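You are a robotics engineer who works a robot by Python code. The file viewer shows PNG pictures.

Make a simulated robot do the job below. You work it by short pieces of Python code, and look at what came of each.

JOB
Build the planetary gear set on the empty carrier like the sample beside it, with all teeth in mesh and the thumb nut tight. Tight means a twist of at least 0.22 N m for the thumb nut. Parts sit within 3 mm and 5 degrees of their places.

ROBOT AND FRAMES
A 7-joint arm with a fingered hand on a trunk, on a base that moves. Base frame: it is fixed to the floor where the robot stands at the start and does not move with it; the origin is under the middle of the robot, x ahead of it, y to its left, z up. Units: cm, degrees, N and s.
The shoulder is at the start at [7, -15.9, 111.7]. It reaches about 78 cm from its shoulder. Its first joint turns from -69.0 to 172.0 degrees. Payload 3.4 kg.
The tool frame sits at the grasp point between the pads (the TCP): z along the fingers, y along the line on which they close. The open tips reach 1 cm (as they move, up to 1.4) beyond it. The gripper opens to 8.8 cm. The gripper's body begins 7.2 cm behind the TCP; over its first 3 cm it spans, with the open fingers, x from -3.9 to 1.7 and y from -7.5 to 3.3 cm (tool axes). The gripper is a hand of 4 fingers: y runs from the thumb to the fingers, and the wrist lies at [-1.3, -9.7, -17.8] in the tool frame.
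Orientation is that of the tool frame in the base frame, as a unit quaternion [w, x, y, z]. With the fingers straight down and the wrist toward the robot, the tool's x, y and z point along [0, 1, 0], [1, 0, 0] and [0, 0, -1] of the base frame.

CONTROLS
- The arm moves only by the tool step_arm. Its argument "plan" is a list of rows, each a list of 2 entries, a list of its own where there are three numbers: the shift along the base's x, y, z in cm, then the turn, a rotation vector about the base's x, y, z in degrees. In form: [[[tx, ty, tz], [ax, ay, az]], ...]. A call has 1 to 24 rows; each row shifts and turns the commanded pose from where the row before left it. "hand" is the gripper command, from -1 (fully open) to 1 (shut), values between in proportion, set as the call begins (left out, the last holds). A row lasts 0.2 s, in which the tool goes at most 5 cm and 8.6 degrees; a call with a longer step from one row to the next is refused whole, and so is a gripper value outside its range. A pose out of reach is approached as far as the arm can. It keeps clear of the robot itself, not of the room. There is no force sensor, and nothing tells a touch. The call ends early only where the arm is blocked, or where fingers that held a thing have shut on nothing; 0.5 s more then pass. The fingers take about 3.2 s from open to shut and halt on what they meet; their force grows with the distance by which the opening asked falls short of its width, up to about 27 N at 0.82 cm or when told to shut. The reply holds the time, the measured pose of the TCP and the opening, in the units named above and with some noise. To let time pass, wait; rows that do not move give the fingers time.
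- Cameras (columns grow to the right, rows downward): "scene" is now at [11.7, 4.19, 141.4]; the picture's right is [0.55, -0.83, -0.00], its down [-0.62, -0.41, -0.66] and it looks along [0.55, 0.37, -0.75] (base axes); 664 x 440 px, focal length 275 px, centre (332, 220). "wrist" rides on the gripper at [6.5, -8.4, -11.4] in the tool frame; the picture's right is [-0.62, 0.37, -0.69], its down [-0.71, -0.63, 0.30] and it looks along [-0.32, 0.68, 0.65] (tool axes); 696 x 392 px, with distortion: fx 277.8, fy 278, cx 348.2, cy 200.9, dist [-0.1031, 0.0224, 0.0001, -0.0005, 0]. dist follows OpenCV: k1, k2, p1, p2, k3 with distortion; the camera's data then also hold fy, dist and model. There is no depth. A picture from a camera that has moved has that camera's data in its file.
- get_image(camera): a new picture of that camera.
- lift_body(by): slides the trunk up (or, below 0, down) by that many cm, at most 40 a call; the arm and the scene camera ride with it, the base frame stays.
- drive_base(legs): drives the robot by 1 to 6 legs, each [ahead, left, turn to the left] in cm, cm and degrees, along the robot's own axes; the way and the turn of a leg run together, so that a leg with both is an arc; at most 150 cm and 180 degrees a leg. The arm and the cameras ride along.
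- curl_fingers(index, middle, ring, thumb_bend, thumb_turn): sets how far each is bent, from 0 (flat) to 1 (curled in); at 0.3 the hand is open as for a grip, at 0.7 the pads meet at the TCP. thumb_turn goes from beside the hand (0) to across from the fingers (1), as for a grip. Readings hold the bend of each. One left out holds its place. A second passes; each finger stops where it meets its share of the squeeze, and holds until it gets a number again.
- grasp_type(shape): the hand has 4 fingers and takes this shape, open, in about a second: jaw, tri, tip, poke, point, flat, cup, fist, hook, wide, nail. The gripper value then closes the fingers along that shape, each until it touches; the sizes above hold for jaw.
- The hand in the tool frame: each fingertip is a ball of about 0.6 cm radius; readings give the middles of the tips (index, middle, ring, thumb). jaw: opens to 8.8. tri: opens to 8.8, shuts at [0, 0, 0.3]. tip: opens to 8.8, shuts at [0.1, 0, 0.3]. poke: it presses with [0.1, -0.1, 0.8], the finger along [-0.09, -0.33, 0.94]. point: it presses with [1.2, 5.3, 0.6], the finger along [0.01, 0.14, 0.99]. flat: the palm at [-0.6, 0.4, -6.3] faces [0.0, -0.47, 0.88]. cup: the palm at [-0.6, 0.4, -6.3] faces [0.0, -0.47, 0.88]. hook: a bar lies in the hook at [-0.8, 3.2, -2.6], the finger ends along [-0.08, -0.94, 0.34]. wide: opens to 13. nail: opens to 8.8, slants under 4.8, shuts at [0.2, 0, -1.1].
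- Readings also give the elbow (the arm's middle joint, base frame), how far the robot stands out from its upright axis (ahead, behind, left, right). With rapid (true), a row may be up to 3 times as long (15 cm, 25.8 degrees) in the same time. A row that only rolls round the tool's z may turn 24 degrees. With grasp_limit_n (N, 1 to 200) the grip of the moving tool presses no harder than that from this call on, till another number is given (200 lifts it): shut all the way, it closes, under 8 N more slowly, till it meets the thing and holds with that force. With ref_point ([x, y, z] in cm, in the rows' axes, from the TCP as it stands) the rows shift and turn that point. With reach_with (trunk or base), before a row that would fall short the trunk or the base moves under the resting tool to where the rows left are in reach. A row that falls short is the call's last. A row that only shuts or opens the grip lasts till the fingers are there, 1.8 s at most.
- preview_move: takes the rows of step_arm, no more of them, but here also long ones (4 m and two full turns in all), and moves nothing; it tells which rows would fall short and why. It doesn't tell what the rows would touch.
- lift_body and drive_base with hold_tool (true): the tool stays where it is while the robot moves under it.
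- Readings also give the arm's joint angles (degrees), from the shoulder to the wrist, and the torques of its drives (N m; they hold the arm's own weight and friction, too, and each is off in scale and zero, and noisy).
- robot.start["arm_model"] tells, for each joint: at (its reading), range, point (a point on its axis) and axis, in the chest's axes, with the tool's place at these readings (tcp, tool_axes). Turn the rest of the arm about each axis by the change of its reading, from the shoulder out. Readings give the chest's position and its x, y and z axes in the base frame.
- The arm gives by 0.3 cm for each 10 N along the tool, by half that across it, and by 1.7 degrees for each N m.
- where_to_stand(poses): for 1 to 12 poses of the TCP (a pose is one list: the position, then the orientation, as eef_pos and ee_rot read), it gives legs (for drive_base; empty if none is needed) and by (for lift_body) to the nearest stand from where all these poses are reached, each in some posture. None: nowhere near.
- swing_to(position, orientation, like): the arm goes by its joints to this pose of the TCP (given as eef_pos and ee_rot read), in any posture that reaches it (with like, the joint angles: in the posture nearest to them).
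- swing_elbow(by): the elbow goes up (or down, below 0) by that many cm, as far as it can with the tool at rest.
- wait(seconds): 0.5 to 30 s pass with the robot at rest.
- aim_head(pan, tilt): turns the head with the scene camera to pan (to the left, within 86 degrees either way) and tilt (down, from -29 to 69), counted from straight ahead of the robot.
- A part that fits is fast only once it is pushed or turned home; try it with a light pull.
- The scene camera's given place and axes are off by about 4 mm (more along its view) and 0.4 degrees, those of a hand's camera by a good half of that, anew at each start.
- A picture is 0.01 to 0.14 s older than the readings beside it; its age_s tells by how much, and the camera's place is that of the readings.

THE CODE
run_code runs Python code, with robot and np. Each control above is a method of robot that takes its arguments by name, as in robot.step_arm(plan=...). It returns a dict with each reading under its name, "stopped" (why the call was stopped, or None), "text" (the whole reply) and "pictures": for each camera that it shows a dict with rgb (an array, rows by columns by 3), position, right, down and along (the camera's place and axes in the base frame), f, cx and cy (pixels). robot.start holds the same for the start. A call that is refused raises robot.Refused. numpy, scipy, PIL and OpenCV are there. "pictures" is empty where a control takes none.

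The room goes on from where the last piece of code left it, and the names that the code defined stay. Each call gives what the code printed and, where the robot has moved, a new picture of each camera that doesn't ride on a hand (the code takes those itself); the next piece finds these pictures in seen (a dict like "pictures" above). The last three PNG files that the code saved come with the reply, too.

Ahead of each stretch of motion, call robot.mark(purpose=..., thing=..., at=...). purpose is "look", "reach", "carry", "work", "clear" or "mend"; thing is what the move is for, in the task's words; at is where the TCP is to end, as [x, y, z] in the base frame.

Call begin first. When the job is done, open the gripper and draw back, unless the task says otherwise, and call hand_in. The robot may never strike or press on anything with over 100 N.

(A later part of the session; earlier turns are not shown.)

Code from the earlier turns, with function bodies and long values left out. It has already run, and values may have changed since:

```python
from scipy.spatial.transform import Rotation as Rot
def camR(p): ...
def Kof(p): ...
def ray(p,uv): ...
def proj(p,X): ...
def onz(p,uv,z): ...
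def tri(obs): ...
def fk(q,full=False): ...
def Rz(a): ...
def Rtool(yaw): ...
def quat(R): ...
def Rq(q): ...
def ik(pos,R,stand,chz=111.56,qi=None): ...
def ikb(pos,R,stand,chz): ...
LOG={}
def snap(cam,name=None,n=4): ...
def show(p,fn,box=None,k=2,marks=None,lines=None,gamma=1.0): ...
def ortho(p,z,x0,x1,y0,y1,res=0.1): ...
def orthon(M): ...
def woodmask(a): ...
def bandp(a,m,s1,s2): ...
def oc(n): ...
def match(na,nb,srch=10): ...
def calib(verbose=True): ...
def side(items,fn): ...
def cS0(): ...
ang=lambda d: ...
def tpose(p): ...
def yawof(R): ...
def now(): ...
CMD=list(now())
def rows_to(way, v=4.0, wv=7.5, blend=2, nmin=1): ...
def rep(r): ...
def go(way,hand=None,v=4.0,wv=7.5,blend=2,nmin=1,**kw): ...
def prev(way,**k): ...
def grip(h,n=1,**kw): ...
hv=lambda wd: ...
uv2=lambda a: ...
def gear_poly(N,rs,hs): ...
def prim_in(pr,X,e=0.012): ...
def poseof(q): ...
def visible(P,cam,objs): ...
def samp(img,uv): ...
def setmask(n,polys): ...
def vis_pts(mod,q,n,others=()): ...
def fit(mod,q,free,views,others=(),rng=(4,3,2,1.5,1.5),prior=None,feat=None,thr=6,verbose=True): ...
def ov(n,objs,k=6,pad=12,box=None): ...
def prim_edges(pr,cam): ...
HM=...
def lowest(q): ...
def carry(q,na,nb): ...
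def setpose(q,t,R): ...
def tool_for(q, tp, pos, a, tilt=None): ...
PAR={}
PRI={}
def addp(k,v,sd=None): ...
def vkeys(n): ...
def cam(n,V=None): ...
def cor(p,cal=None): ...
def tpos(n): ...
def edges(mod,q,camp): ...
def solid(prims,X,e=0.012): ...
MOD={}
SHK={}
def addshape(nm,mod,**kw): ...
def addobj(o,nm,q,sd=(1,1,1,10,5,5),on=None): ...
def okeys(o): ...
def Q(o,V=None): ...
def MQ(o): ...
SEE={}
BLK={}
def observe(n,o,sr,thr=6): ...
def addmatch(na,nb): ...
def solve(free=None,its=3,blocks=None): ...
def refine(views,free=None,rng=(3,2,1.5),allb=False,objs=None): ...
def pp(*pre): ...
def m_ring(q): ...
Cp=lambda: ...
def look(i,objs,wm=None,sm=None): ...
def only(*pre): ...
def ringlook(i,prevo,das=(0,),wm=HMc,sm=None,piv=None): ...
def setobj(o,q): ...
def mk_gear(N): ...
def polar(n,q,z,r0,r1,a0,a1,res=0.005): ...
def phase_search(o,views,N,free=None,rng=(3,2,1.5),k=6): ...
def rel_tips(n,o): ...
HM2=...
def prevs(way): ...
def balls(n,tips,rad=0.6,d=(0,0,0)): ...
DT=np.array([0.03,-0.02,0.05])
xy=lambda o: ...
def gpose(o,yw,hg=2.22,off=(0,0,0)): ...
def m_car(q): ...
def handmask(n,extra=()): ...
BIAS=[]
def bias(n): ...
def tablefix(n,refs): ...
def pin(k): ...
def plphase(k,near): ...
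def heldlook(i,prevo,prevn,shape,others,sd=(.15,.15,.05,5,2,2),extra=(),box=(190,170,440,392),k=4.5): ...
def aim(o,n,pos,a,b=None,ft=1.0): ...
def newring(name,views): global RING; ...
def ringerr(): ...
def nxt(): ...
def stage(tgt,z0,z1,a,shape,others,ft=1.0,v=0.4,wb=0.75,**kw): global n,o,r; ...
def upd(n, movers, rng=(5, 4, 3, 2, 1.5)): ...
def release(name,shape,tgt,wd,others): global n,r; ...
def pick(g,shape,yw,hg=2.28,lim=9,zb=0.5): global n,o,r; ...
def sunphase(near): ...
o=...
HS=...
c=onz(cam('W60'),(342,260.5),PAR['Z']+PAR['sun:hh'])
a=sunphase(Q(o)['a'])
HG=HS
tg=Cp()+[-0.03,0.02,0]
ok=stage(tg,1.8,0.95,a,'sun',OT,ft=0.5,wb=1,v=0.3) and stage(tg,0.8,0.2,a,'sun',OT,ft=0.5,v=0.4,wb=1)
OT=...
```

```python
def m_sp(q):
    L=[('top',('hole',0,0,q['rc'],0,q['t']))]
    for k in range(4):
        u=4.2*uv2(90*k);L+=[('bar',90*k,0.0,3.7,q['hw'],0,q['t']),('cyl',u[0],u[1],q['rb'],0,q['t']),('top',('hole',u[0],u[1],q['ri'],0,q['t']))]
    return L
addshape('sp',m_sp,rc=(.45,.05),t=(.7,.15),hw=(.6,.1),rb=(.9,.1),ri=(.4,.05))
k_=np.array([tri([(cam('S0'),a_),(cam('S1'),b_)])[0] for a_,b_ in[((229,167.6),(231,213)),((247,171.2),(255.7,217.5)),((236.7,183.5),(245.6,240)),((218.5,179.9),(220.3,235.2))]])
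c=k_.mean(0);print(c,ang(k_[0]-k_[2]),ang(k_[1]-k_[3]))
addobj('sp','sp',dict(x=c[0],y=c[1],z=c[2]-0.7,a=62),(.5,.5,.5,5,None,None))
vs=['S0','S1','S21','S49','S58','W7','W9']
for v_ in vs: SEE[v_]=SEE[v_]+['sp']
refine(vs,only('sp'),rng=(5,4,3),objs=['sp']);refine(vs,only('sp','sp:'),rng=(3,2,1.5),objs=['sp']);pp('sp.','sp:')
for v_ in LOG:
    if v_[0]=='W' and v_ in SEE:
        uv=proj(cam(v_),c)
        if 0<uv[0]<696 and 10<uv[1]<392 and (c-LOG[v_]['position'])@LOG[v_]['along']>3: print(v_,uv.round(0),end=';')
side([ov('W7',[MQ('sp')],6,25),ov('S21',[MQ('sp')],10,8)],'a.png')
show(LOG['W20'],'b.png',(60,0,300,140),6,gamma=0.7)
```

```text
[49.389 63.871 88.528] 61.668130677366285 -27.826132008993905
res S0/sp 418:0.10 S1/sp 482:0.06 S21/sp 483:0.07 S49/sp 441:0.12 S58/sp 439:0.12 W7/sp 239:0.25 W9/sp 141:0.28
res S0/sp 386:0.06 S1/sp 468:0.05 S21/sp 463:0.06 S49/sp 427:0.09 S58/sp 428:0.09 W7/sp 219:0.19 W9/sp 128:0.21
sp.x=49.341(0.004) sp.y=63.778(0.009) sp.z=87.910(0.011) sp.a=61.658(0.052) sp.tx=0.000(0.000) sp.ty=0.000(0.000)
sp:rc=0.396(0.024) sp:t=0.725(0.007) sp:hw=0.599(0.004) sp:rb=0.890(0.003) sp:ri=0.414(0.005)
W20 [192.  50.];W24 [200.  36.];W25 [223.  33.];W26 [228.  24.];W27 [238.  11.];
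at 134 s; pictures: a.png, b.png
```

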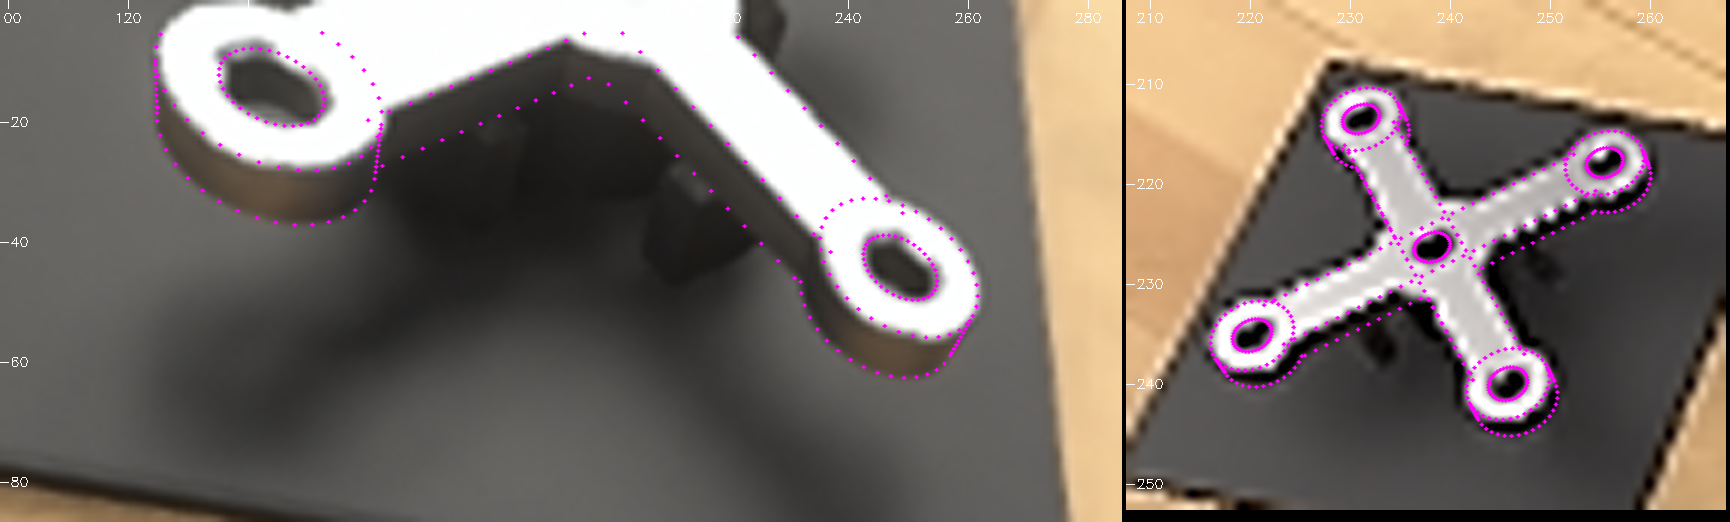

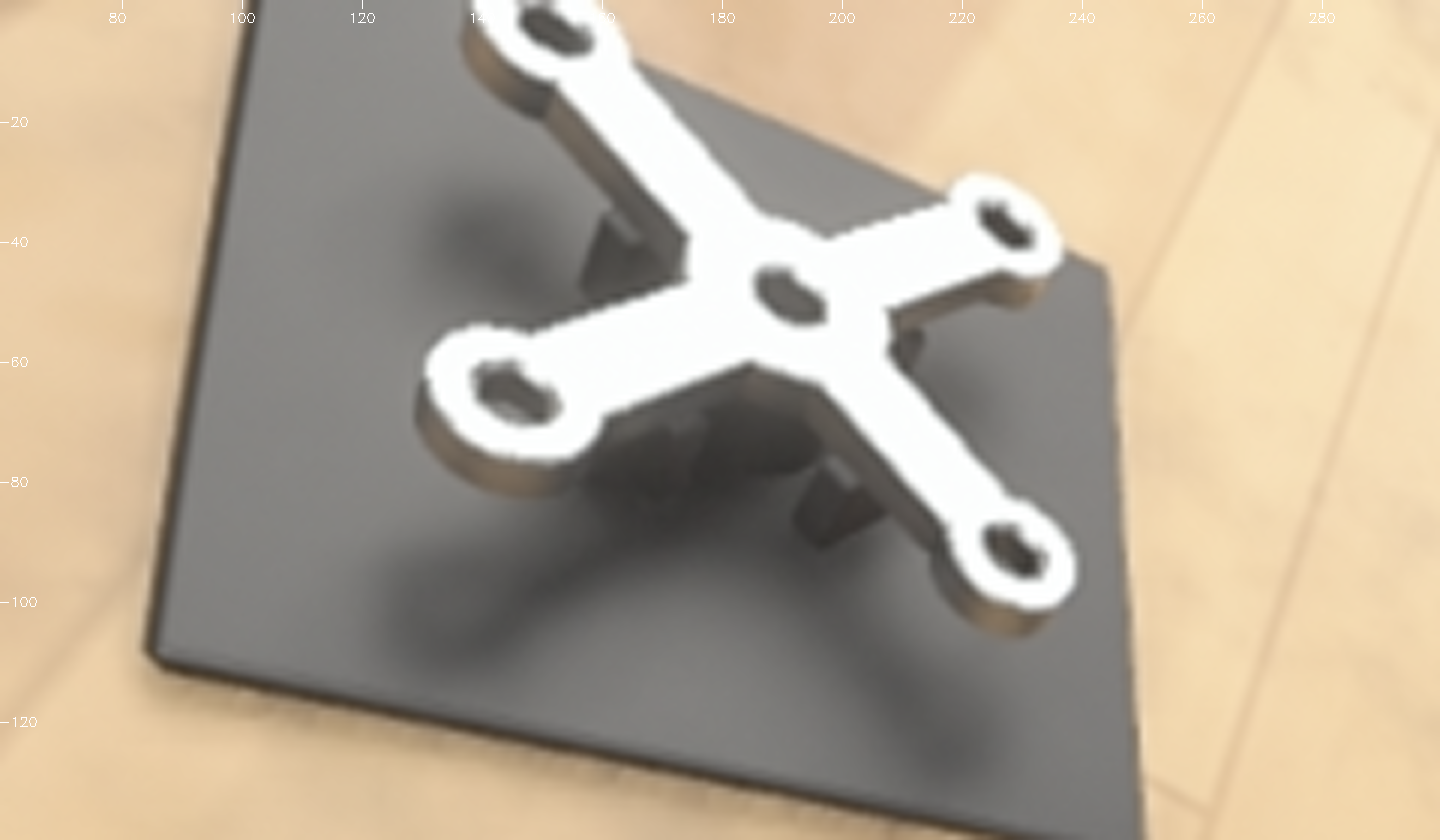

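```python
def m_sp(q):
    L=[('top',('hole',0,0,q['rc'],0,q['t'])),('cyl',0,0,q['rm'],0,q['t'])]
    for k in range(4):
        u=4.2*uv2(90*k);L+=[('bar',90*k,1.0,3.6,q['hw'],0,q['t']),('cyl',u[0],u[1],q['rb'],0,q['t']),('top',('hole',u[0],u[1],q['ri'],0,q['t']))]
    return L
MOD['sp']=m_sp;SHK['sp'].append('rm');addp('sp:rm',1.25,0.1);PRI['sp:rc']=(0.47,0.05)
_vp=vis_pts
def vis_pts(mod,q,n,others=()):
    p,i,P,Tt,uv=_vp(mod,q,n,others)
    if mod is m_sp and len(i):
        t,R=poseof(q);X=(P-t)@R;X[:,2]=q['t']/2;k=~solid(mod(q),X,0.02)
        return p,i[k],P[k],Tt[k],uv[k]
    return p,i,P,Tt,uv
for v_ in('W20','W24','W26'): SEE[v_]=SEE[v_]+['sp'];vs.append(v_)
refine(vs,only('sp','sp:'),rng=(3,2,1.5),objs=['sp']);pp('sp.','sp:');SPV=list(vs)
def sp_grip():
    q=Q('sp');yw=q['a']-45;Rg=Rtool(yw)@Rot.from_euler('x',-2,degrees=True).as_matrix()
    return xy('sp')+[0,0,q['z']+0.43]-Rg@(DT+[0,-0.36,0.25]),Rg
G,Rg=sp_grip();print(G,(G+np.array([[0.7,2.05,0.31],[0,-2.2,0.19]])@Rg.T)[:,2]-0.05-PAR['sp.z'])
way=[(CMD[0]+[0,0,4.2],CMD[1]),(np.array([54,52,96]),Rtool(5)),(G+[0.8,-2,5.5],Rg),(G+[0.3,-0.42,3.0],Rg)]
t=prevs(way+[(G,Rg)]);print(t)
if t.startswith('every'):
    robot.mark(purpose='reach',thing='cross plate of the carrier',at=G.tolist())
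    r=go(way,v=3.2,blend=1.2,hand=hv(4.4))
    i=nxt();n=f'W{i}';look(i,['sp'],HM);SEE[f'S{i}']=[]
    tablefix(n,['W20','W7','S21'])
    refine([n],only(n),rng=(5,4,3),objs=['sp'])
    refine([n]+SPV,only(n,'sp','sp:'),rng=(3,2,1.5),objs=['sp']);pp('sp.','sp:');bias(n);SPV.append(n)
    side([ov(n,[MQ('sp')],6,20)],'a.png')
```

```text
res S0/sp 370:0.05 S1/sp 463:0.04 S21/sp 465:0.05 S49/sp 422:0.11 S58/sp 424:0.11 W7/sp 243:0.28 W9/sp 135:0.23 W20/sp 509:0.24 W24/sp 425:0.23 W26/sp 400:0.23
sp.x=49.359(0.002) sp.y=63.762(0.006) sp.z=87.911(0.007) sp.a=61.569(0.027) sp.tx=0.000(0.000) sp.ty=0.000(0.000)
sp:rc=0.438(0.006) sp:t=0.711(0.004) sp:hw=0.594(0.002) sp:rb=0.881(0.002) sp:ri=0.404(0.003) sp:rm=1.289(0.006)
[49.722 63.838 88.654] [0.455 0.426]
every row is in reach
t 137.7 stop None tcp [49.753 63.956 91.902] yaw 16.47 err [-0.269  0.538  0.248] rot err [ 0.088  0.351 -0.089] eef [49.82, 63.94, 91.9] w 4.3
  tips [[0.7, 2.81, 0.25], [-0.69, 2.83, 0.35], [-2.08, -0.67, -4.66], [-0.02, -2.8, 0.31]] q [123.3, -15.7, 51.1, 83.6, -92.1, -50.9, 100.7] tau [11.21, 3.99, 1.2, -2.37, -0.32, 0.04, 0.08]
res W67/sp 514:0.26
res W67/sp 471:0.16 S0/sp 388:0.05 S1/sp 462:0.04 S21/sp 464:0.05 S49/sp 400:0.11 S58/sp 397:0.11 W7/sp 236:0.22 W9/sp 130:0.24 W20/sp 501:0.25 W24/sp 416:0.23 W26/sp 402:0.24
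sp.x=49.358(0.002) sp.y=63.754(0.005) sp.z=87.931(0.006) sp.a=61.512(0.022) sp.tx=0.000(0.000) sp.ty=0.000(0.000)
sp:rc=0.423(0.005) sp:t=0.691(0.004) sp:hw=0.601(0.002) sp:rb=0.889(0.002) sp:ri=0.380(0.002) sp:rm=1.300(0.005)
bias W67 [-0.228  0.485  0.166] [ 0.144  0.25  -0.178]
at 138 s; pictures: scene, a.png
```

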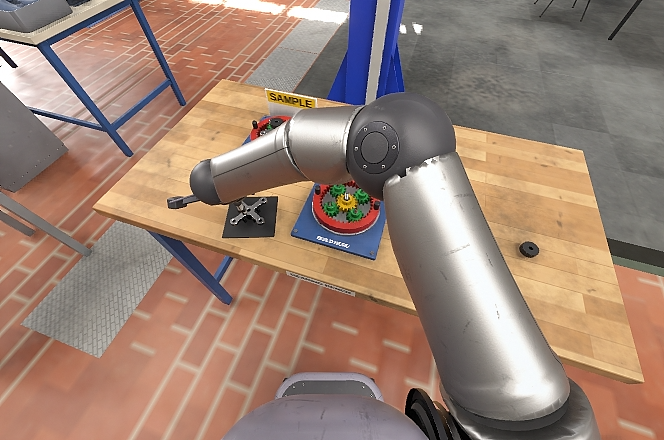

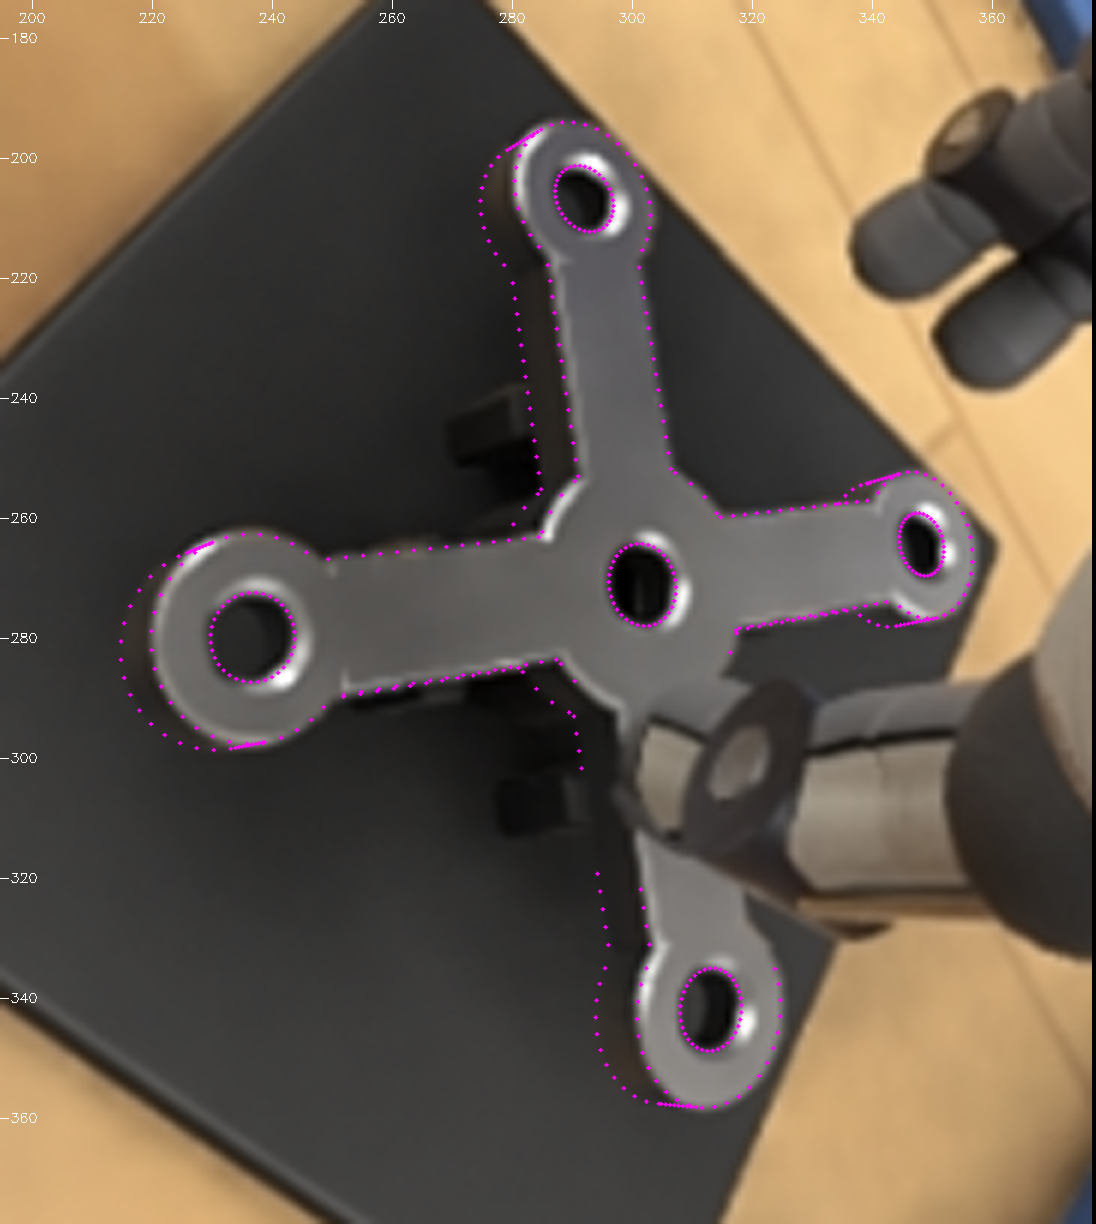

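```python
G,Rg=sp_grip();b=np.array([-0.26,0.5,0.2])
r=go([(G-b,Rg)],v=1.3,blend=1.5)
n0=n;i=nxt();n=f'W{i}';look(i,['sp'],HM);SEE[f'S{i}']=[];tablefix(n,[n0])
refine([n],only(n),rng=(5,4,3,2,1.5));bias(n);e=tpos(n)[0]-G;print('>> at grip',e)
P,R=tpos(n);print('tip heights over plate bottom',(P+(np.array(r['fingertips'])+DT)@R.T)[[0,1,3],2]-PAR['sp.z'])
side([ov(n,[MQ('sp')],5,20)],'b.png')
if abs(e[2])<0.1 and np.hypot(*e[:2])<0.2:
    r=grip(1,grasp_limit_n=9)
    n1=n;i=nxt();o=f'h{i}';n=f'W{i}';addobj(o,'sp',Q('sp'),(.3,.3,.05,10,3,3));look(i,[o],HM2);SEE[f'S{i}']=[];tablefix(n,[n0,n1])
    refine([n],only(n,o),rng=(8,6,5,4,3,2,1.5));pp(o+'.');bias(n);side([ov(n,[MQ(o)],5,20)],'a.png')
```

```text
t 138.9 stop None tcp [49.821 63.79  88.618] yaw 16.50 err [-0.16   0.46   0.144] rot err [ 0.241  0.317 -0.006] eef [49.88, 63.73, 88.74] w 4.3
  tips [[0.7, 2.81, 0.25], [-0.69, 2.83, 0.35], [-2.08, -0.67, -4.66], [-0.02, -2.8, 0.31]] q [116.5, -14.7, 52.0, 83.3, -100.3, -53.2, 104.2] tau [10.82, 2.36, 2.1, -2.86, -0.37, -0.12, 0.09]
res W68/sp 354:0.16
bias W68 [-0.204  0.34   0.197] [ 0.23   0.293 -0.11 ]
>> at grip [ 0.056 -0.16  -0.003]
tip heights over plate bottom [0.531 0.424 0.292]
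t 140.6 stop None tcp [49.812 63.833 88.607] yaw 16.53 err [-0.169  0.503  0.133] rot err [0.227 0.271 0.025] eef [49.88, 63.77, 88.74] w 2.45
  tips [[0.73, 1.87, 0.28], [-0.66, 1.99, 0.32], [-2.13, -0.59, -5.15], [0.05, -1.87, 0.27]] q [116.5, -14.7, 52.0, 83.2, -100.3, -53.3, 104.2] tau [10.97, 2.56, 1.57, -2.59, -0.24, -0.12, 0.07]
res W69/h69 334:0.20
h69.x=49.489(0.012) h69.y=63.845(0.009) h69.z=87.945(0.012) h69.a=59.928(0.054) h69.tx=-0.535(0.116) h69.ty=0.011(0.125)
bias W69 [-0.199  0.389  0.183] [ 0.209  0.231 -0.095]
at 141 s; pictures: scene, b.png, a.png
```

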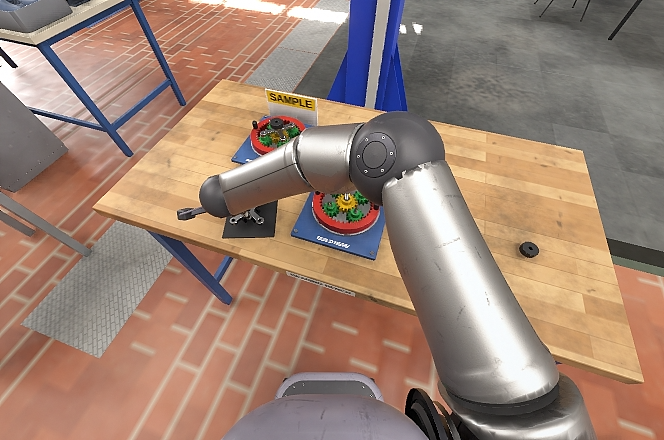

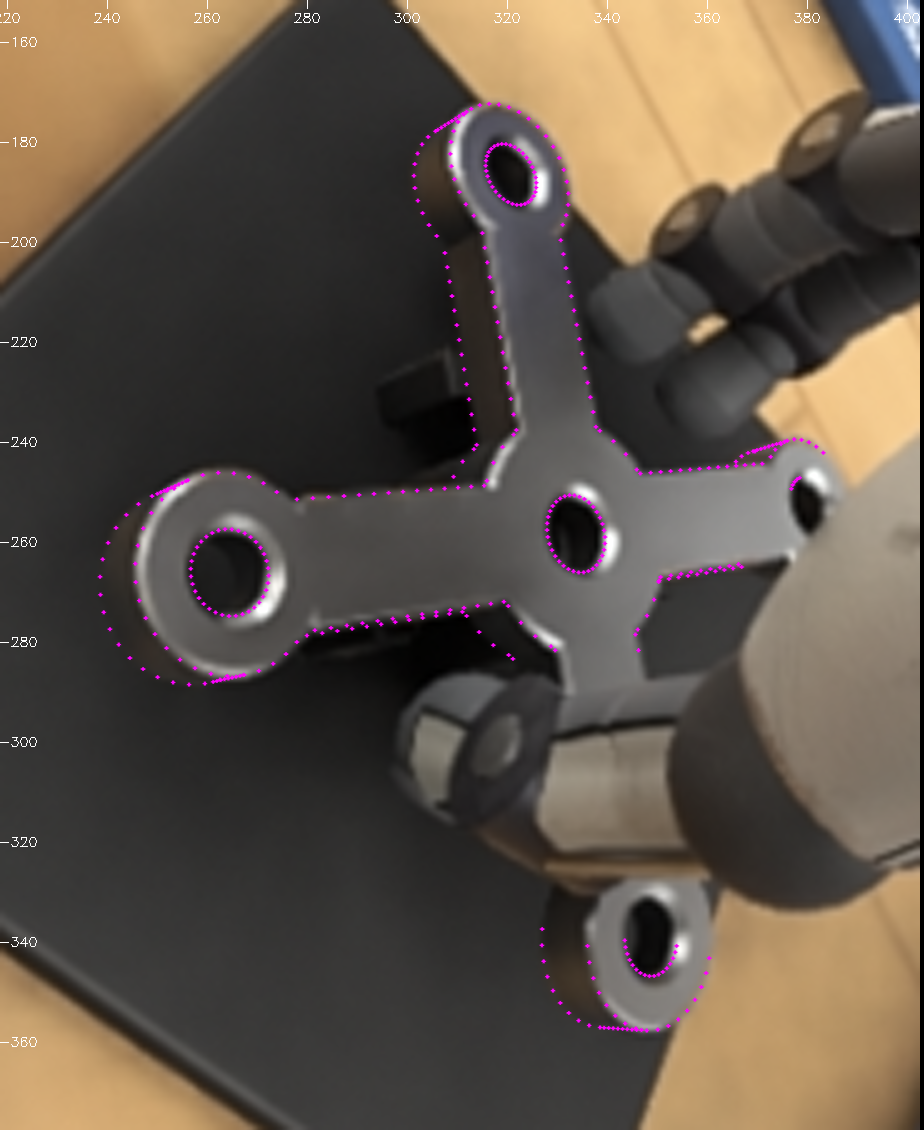

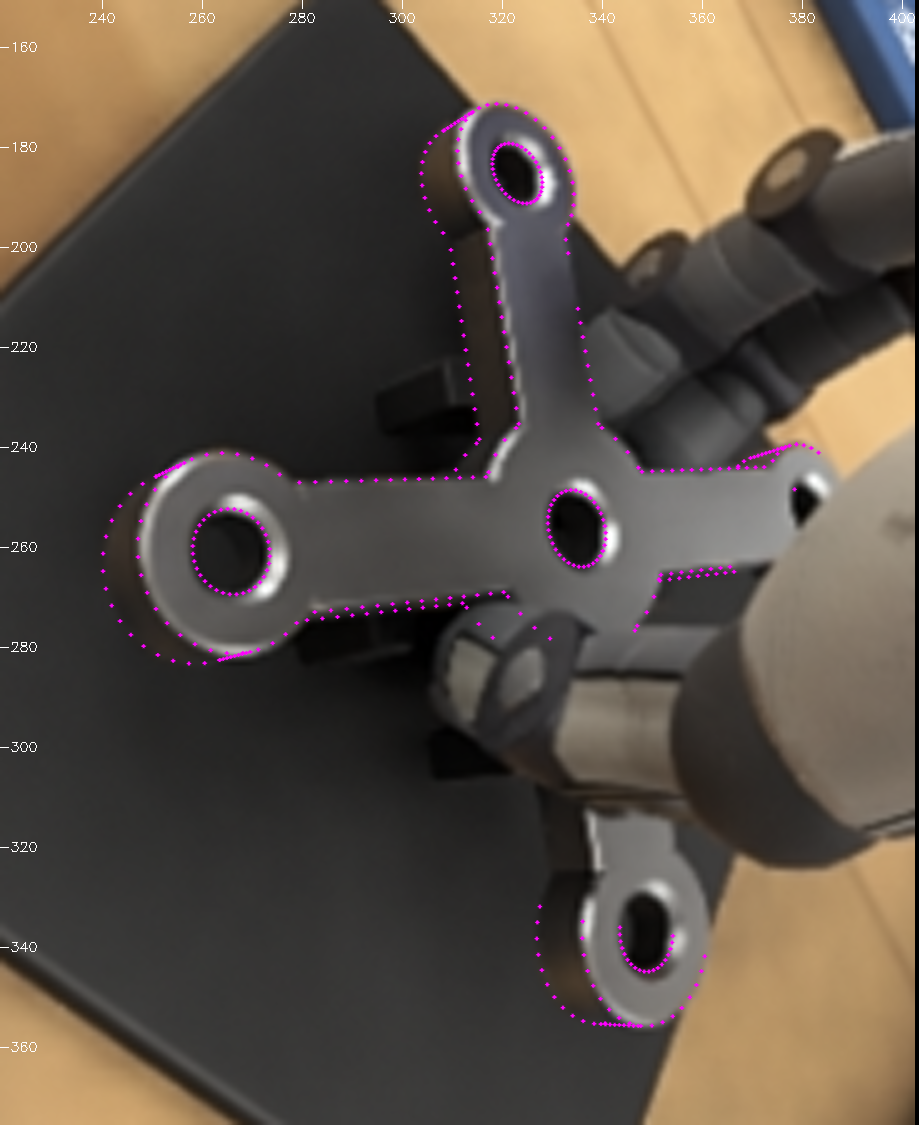

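```python
HG=[[(302,282),(314,268),(332,268),(342,273),(364,273),(370,250),(400,225),(440,212),(696,212),(696,392),(440,392),(440,305),(400,324),(378,329),(358,318),(325,316),(312,302),(302,292)],[(335,213),(350,192),(380,165),(450,155),(696,155),(696,215),(450,215),(400,225),(372,241),(348,243),(339,234)]]
setmask(n,HG);refine([n],only(n,o),rng=(2,1.5))
H_=aim(o,n,Cp()+[0,0,5.45],PAR['C.a'],np.array([-0.29,0.42,0.18]))
robot.mark(purpose='carry',thing='cross plate of the carrier',at=(H_[0]-[0,0,2.4]).tolist())
r=go([(CMD[0]+[0,0,1.5],CMD[1])],v=0.8,blend=1)
pn,po=n,o;i=nxt();o=f'h{i}';n=f'W{i}';look(i,[o],HG);SEE[f'S{i}']=[];addobj(o,'sp',carry(Q(po),tpos(pn),tpos(n)),(.2,.2,.1,5,3,3));tablefix(n,[n0,pn])
refine([n],only(n,o),rng=(6,5,4,3,2,1.5));pp(o+'.');bias(n);side([ov(n,[MQ(o)],5,20)],'b.png')
if np.hypot(Q(o)['tx'],Q(o)['ty'])<3 and Q(o)['z']>PAR['sp.z']+1.1 and np.median(abs(BLK[(n,o)][1](PAR)))*.35<0.28:
    H_=aim(o,n,Cp()+[0,0,5.45],PAR['C.a'],np.array([-0.29,0.42,0.18]))
    way=[(CMD[0]+[0.5,-1.5,4.2],CMD[1]),(H_[0]+[-4,11,1.6],Rz(8)@H_[1]),(H_[0]+[-0.3,1,1.4],H_[1]),(H_[0]+[0,0,0.9],H_[1]),H_];t=prevs(way+[(H_[0]-[0,0,2.5],H_[1])]);print(t)
    if t.startswith('every'):
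        r=go(way,v=2.8,blend=1.5)
        o,n=heldlook(nxt(),o,n,'sp',OT,box=(150,150,440,392),k=4);print(poseof(Q(o))[0]-Cp())
```

```text
res W69/h69 350:0.21
t 141.6 stop None tcp [49.758 63.82  90.094] yaw 16.44 err [-0.223  0.49   0.12 ] rot err [ 0.136  0.209 -0.061] eef [49.79, 63.87, 90.09] w 2.46
  tips [[0.62, 1.9, 0.34], [-0.66, 1.99, 0.32], [-2.08, -0.4, -5.51], [0.05, -1.87, 0.27]] q [118.2, -14.0, 53.1, 83.9, -98.7, -53.9, 102.8] tau [11.48, 3.13, 2.05, -2.96, -0.27, -0.15, 0.1]
res W70/h70 366:0.18
h70.x=49.454(0.011) h70.y=63.795(0.010) h70.z=89.337(0.012) h70.a=59.384(0.051) h70.tx=-0.144(0.104) h70.ty=-0.276(0.116)
bias W70 [-0.228  0.352  0.07 ] [ 0.168  0.245 -0.114]
every row is in reach
t 145.2 stop None tcp [57.329 42.186 94.09 ] yaw -1.47 err [-0.264  0.552  0.192] rot err [-0.173  0.011 -0.096] eef [57.44, 42.13, 94.17] w 2.36
  tips [[0.7, 1.83, 0.26], [-0.66, 1.99, 0.32], [-2.26, -0.31, -5.49], [0.05, -1.87, 0.27]] q [132.7, 18.2, 41.1, 111.3, -104.1, -54.4, 109.2] tau [10.63, -0.63, 2.59, -2.52, -0.24, -0.19, 0.13]
res W71/C 277:0.25 W71/R36 506:0.24 W71/P1 155:0.14 W71/P3 4:0.70 W71/P0 198:0.23 W71/P2 201:0.23 W71/SUN 131:0.17
res W71/C 269:0.24 W71/R36 496:0.25 W71/P1 157:0.13 W71/P0 187:0.21 W71/P2 196:0.21 W71/SUN 130:0.18 W71/h71 365:0.17
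h71.x=57.199(0.007) h71.y=42.207(0.007) h71.z=93.322(0.009) h71.a=42.174(0.051) h71.tx=-1.250(0.123) h71.ty=-0.062(0.097)
slip [ 0.007 -0.042 -0.024  0.714 -0.803  0.143]
bias W71 [-0.154  0.422  0.158] [-0.249 -0.042 -0.16 ]
[ 0.148 -0.049  5.398]
at 145 s; pictures: scene, b.png, a.png
```

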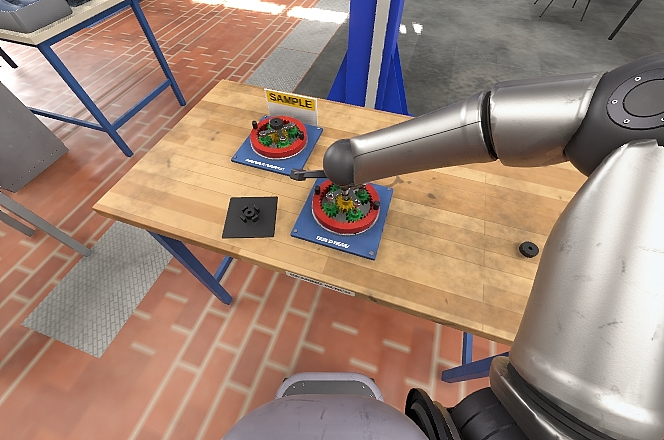

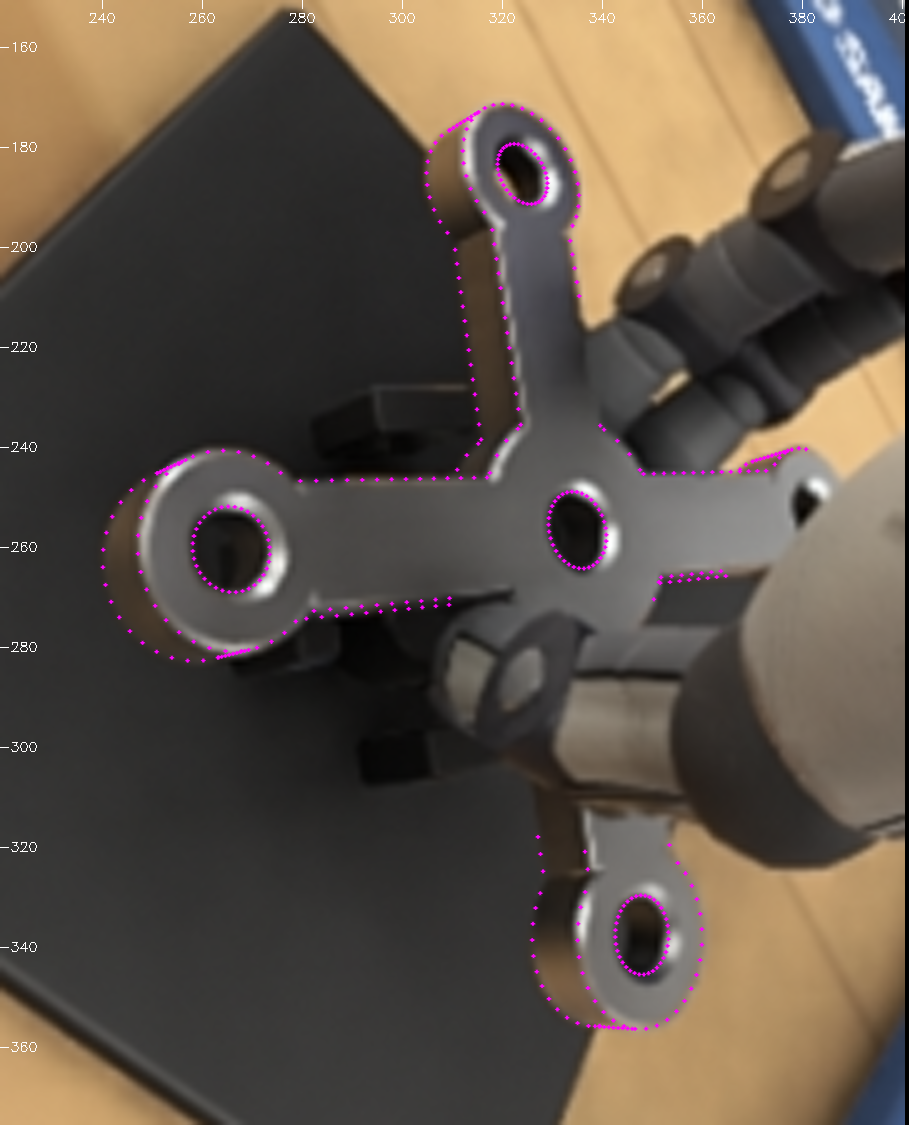

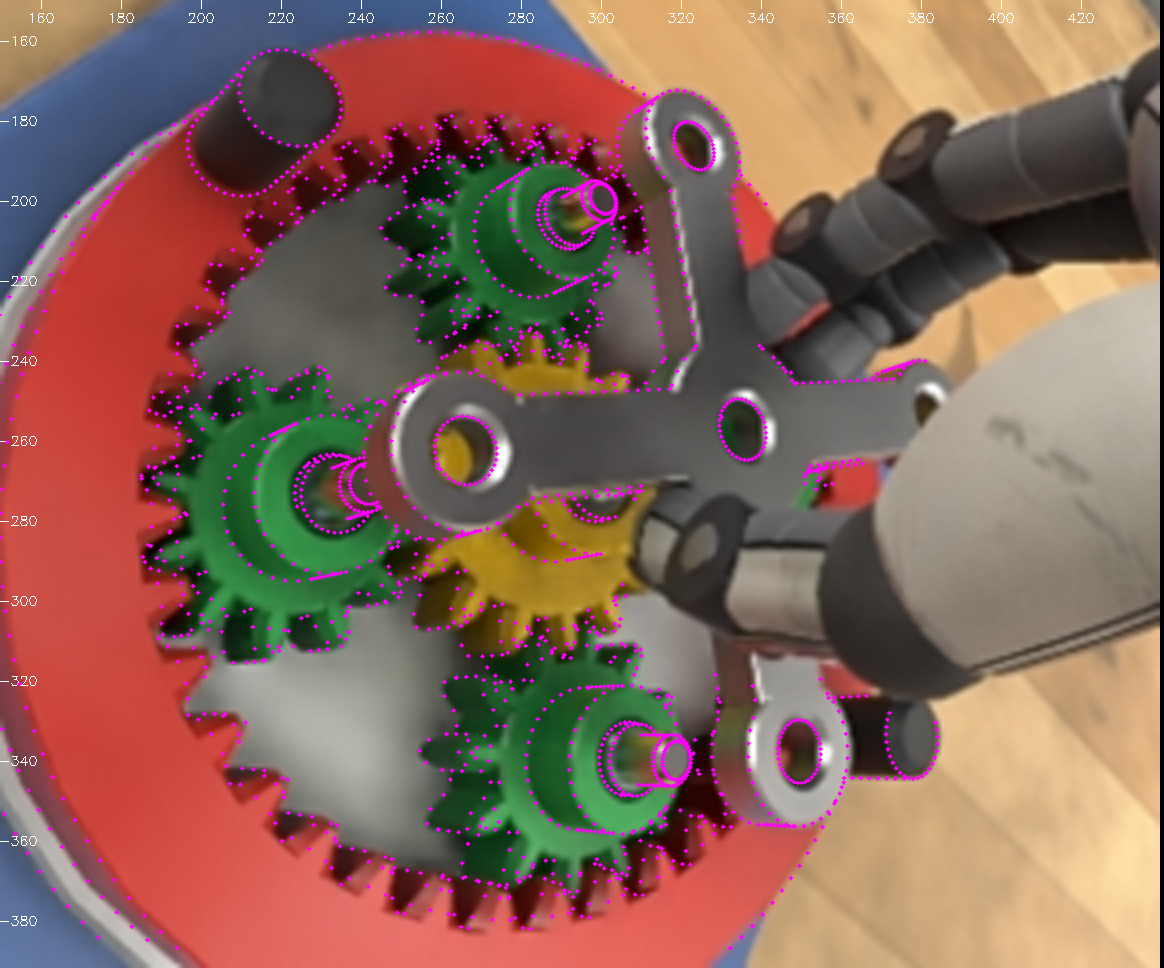

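```python
a=PAR['C.a']
ok=stage(Cp(),5.2,5.02,a,'sp',OT,wb=0.55,v=0.25)
if ok and np.hypot(*(poseof(Q(o))[0]-Cp())[:2])<0.13: ok=stage(Cp(),4.92,4.2,a,'sp',OT,wb=0.7,v=0.25)
```

```text
t 146.1 stop None tcp [57.141 42.119 93.743] yaw -2.04 err [-0.336  0.424  0.227] rot err [ 0.113 -0.102  0.059] eef [57.27, 42.27, 93.76] w 2.36
  tips [[0.7, 1.83, 0.26], [-0.66, 1.99, 0.32], [-2.26, -0.31, -5.49], [0.05, -1.87, 0.27]] q [132.5, 18.8, 40.9, 112.2, -105.7, -53.7, 111.7] tau [10.95, 0.05, 1.78, -2.13, -0.39, -0.12, 0.17]
res W72/C 202:0.24 W72/R36 501:0.25 W72/P1 154:0.16 W72/P3 9:0.44 W72/P0 193:0.22 W72/P2 200:0.21 W72/SUN 140:0.25
res W72/C 218:0.21 W72/R36 479:0.25 W72/P1 149:0.14 W72/P3 8:0.44 W72/P0 181:0.21 W72/P2 192:0.19 W72/SUN 131:0.25 W72/h72 361:0.22
h72.x=57.008(0.008) h72.y=42.303(0.007) h72.z=93.017(0.009) h72.a=41.636(0.052) h72.tx=0.134(0.127) h72.ty=-0.084(0.102)
slip [-0.001  0.001  0.007 -0.043 -0.184  0.028]
bias W72 [-0.229  0.434  0.227] [ 0.063 -0.157  0.028]
>> err [-0.042  0.046  5.094] da 0.1 tilt 0.1 -0.1 OK
t 147.3 stop None tcp [57.074 42.215 92.744] yaw -2.48 err [-0.424  0.562  0.122] rot err [ 0.152  0.356 -0.247] eef [57.15, 42.33, 92.86] w 2.36
  tips [[0.7, 1.83, 0.26], [-0.66, 1.99, 0.32], [-2.26, -0.31, -5.49], [0.05, -1.87, 0.27]] q [131.2, 18.0, 40.5, 111.6, -106.0, -53.5, 112.6] tau [10.2, -0.88, 1.92, -2.15, -0.44, 0.0, 0.13]
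res W73/C 93:0.33 W73/R36 511:0.26 W73/P1 141:0.20 W73/P3 19:0.21 W73/P0 160:0.20 W73/P2 173:0.17 W73/SUN 118:0.22
res W73/C 141:0.37 W73/R36 484:0.25 W73/P1 150:0.19 W73/P3 16:0.29 W73/P0 163:0.19 W73/P2 179:0.14 W73/SUN 118:0.25 W73/h73 366:0.21
h73.x=57.025(0.007) h73.y=42.297(0.007) h73.z=92.087(0.009) h73.a=41.287(0.053) h73.tx=-0.481(0.132) h73.ty=0.312(0.105)
slip [ 0.006 -0.021 -0.001  0.149 -0.464 -0.091]
bias W73 [-0.234  0.488  0.188] [ 0.086  0.242 -0.332]
>> err [-0.025  0.041  4.163] da -0.2 tilt -0.5 0.3 OK
at 147 s; pictures: scene, a.png
```

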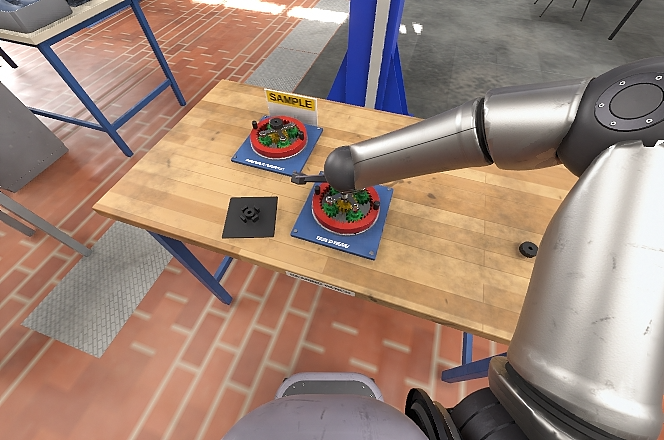

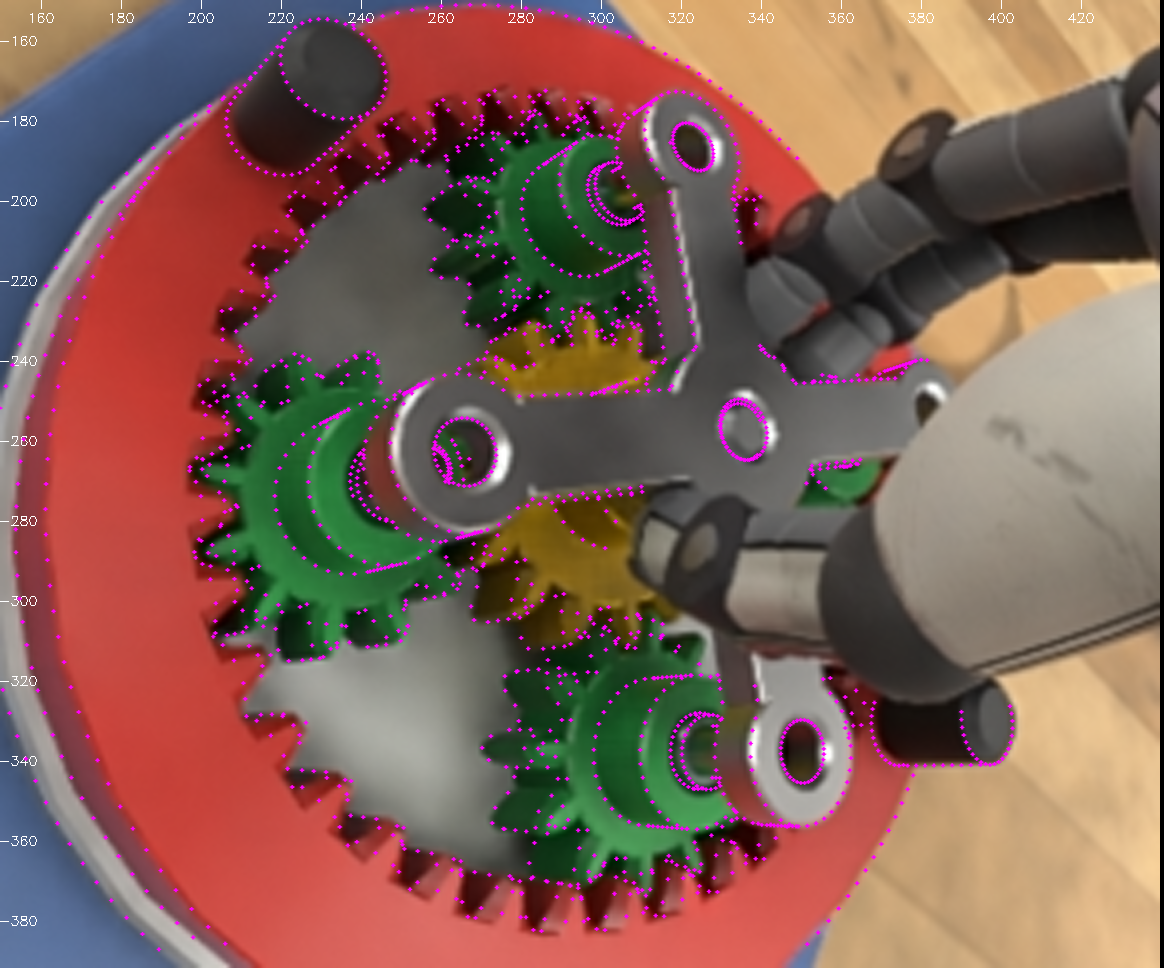

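```python
ok=stage(Cp(),4.0,3.45,a,'sp',OT,wb=0.8,v=0.25) and stage(Cp(),3.3,2.95,a,'sp',OT,wb=0.8,v=0.3,ft=0.5)
print(ok)
```

```text
t 148.5 stop None tcp [57.3   42.085 92.271] yaw -1.96 err [-0.218  0.467  0.362] rot err [-0.214  0.127  0.067] eef [57.28, 42.06, 92.22] w 2.36
  tips [[0.7, 1.83, 0.26], [-0.66, 1.99, 0.32], [-2.26, -0.31, -5.49], [0.05, -1.87, 0.27]] q [130.5, 17.9, 39.8, 112.0, -108.4, -52.8, 114.3] tau [10.26, -0.82, 1.65, -2.27, -0.46, -0.13, 0.14]
res W74/C 143:0.15 W74/R36 523:0.26 W74/P1 152:0.16 W74/P3 10:0.10 W74/P0 160:0.18 W74/P2 162:0.23 W74/SUN 116:0.20
res W74/C 136:0.15 W74/R36 507:0.25 W74/P1 144:0.13 W74/P3 14:0.12 W74/P0 146:0.16 W74/P2 153:0.20 W74/SUN 112:0.22 W74/h74 344:0.23
h74.x=57.066(0.007) h74.y=42.230(0.006) h74.z=91.387(0.009) h74.a=41.660(0.054) h74.tx=-0.311(0.134) h74.ty=-0.145(0.105)
slip [-0.007  0.01   0.005 -0.136  0.019  0.052]
bias W74 [-0.212  0.446  0.199] [-0.24   0.043 -0.035]
>> err [ 0.016 -0.027  3.464] da 0.2 tilt -0.3 -0.1 OK
t 149.5 stop None tcp [57.294 42.196 91.677] yaw -2.53 err [-0.213  0.564  0.283] rot err [ 0.156  0.226 -0.326] eef [57.22, 42.09, 91.63] w 2.36
  tips [[0.7, 1.83, 0.26], [-0.66, 1.99, 0.32], [-2.26, -0.31, -5.49], [0.05, -1.87, 0.27]] q [129.8, 17.7, 39.6, 112.0, -109.2, -52.6, 115.8] tau [10.45, -0.89, 2.11, -1.9, -0.35, -0.03, 0.12]
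res W75/C 208:0.22 W75/R36 546:0.26 W75/P1 151:0.18 W75/P3 6:0.20 W75/P0 129:0.22 W75/P2 133:0.14 W75/SUN 96:0.15
res W75/C 197:0.19 W75/R36 519:0.25 W75/P1 148:0.16 W75/P3 13:0.29 W75/P0 125:0.19 W75/P2 130:0.13 W75/SUN 100:0.16 W75/h75 315:0.24
h75.x=57.018(0.007) h75.y=42.281(0.007) h75.z=90.895(0.010) h75.a=41.396(0.056) h75.tx=0.087(0.139) h75.ty=-0.240(0.106)
slip [-0.007  0.     0.027  0.249 -0.189 -0.215]
bias W75 [-0.244  0.473  0.194] [ 0.187  0.09  -0.385]
>> err [-0.033  0.025  2.972] da -0.1 tilt 0.1 -0.2 OK
True
at 149 s; pictures: scene, a.png
```

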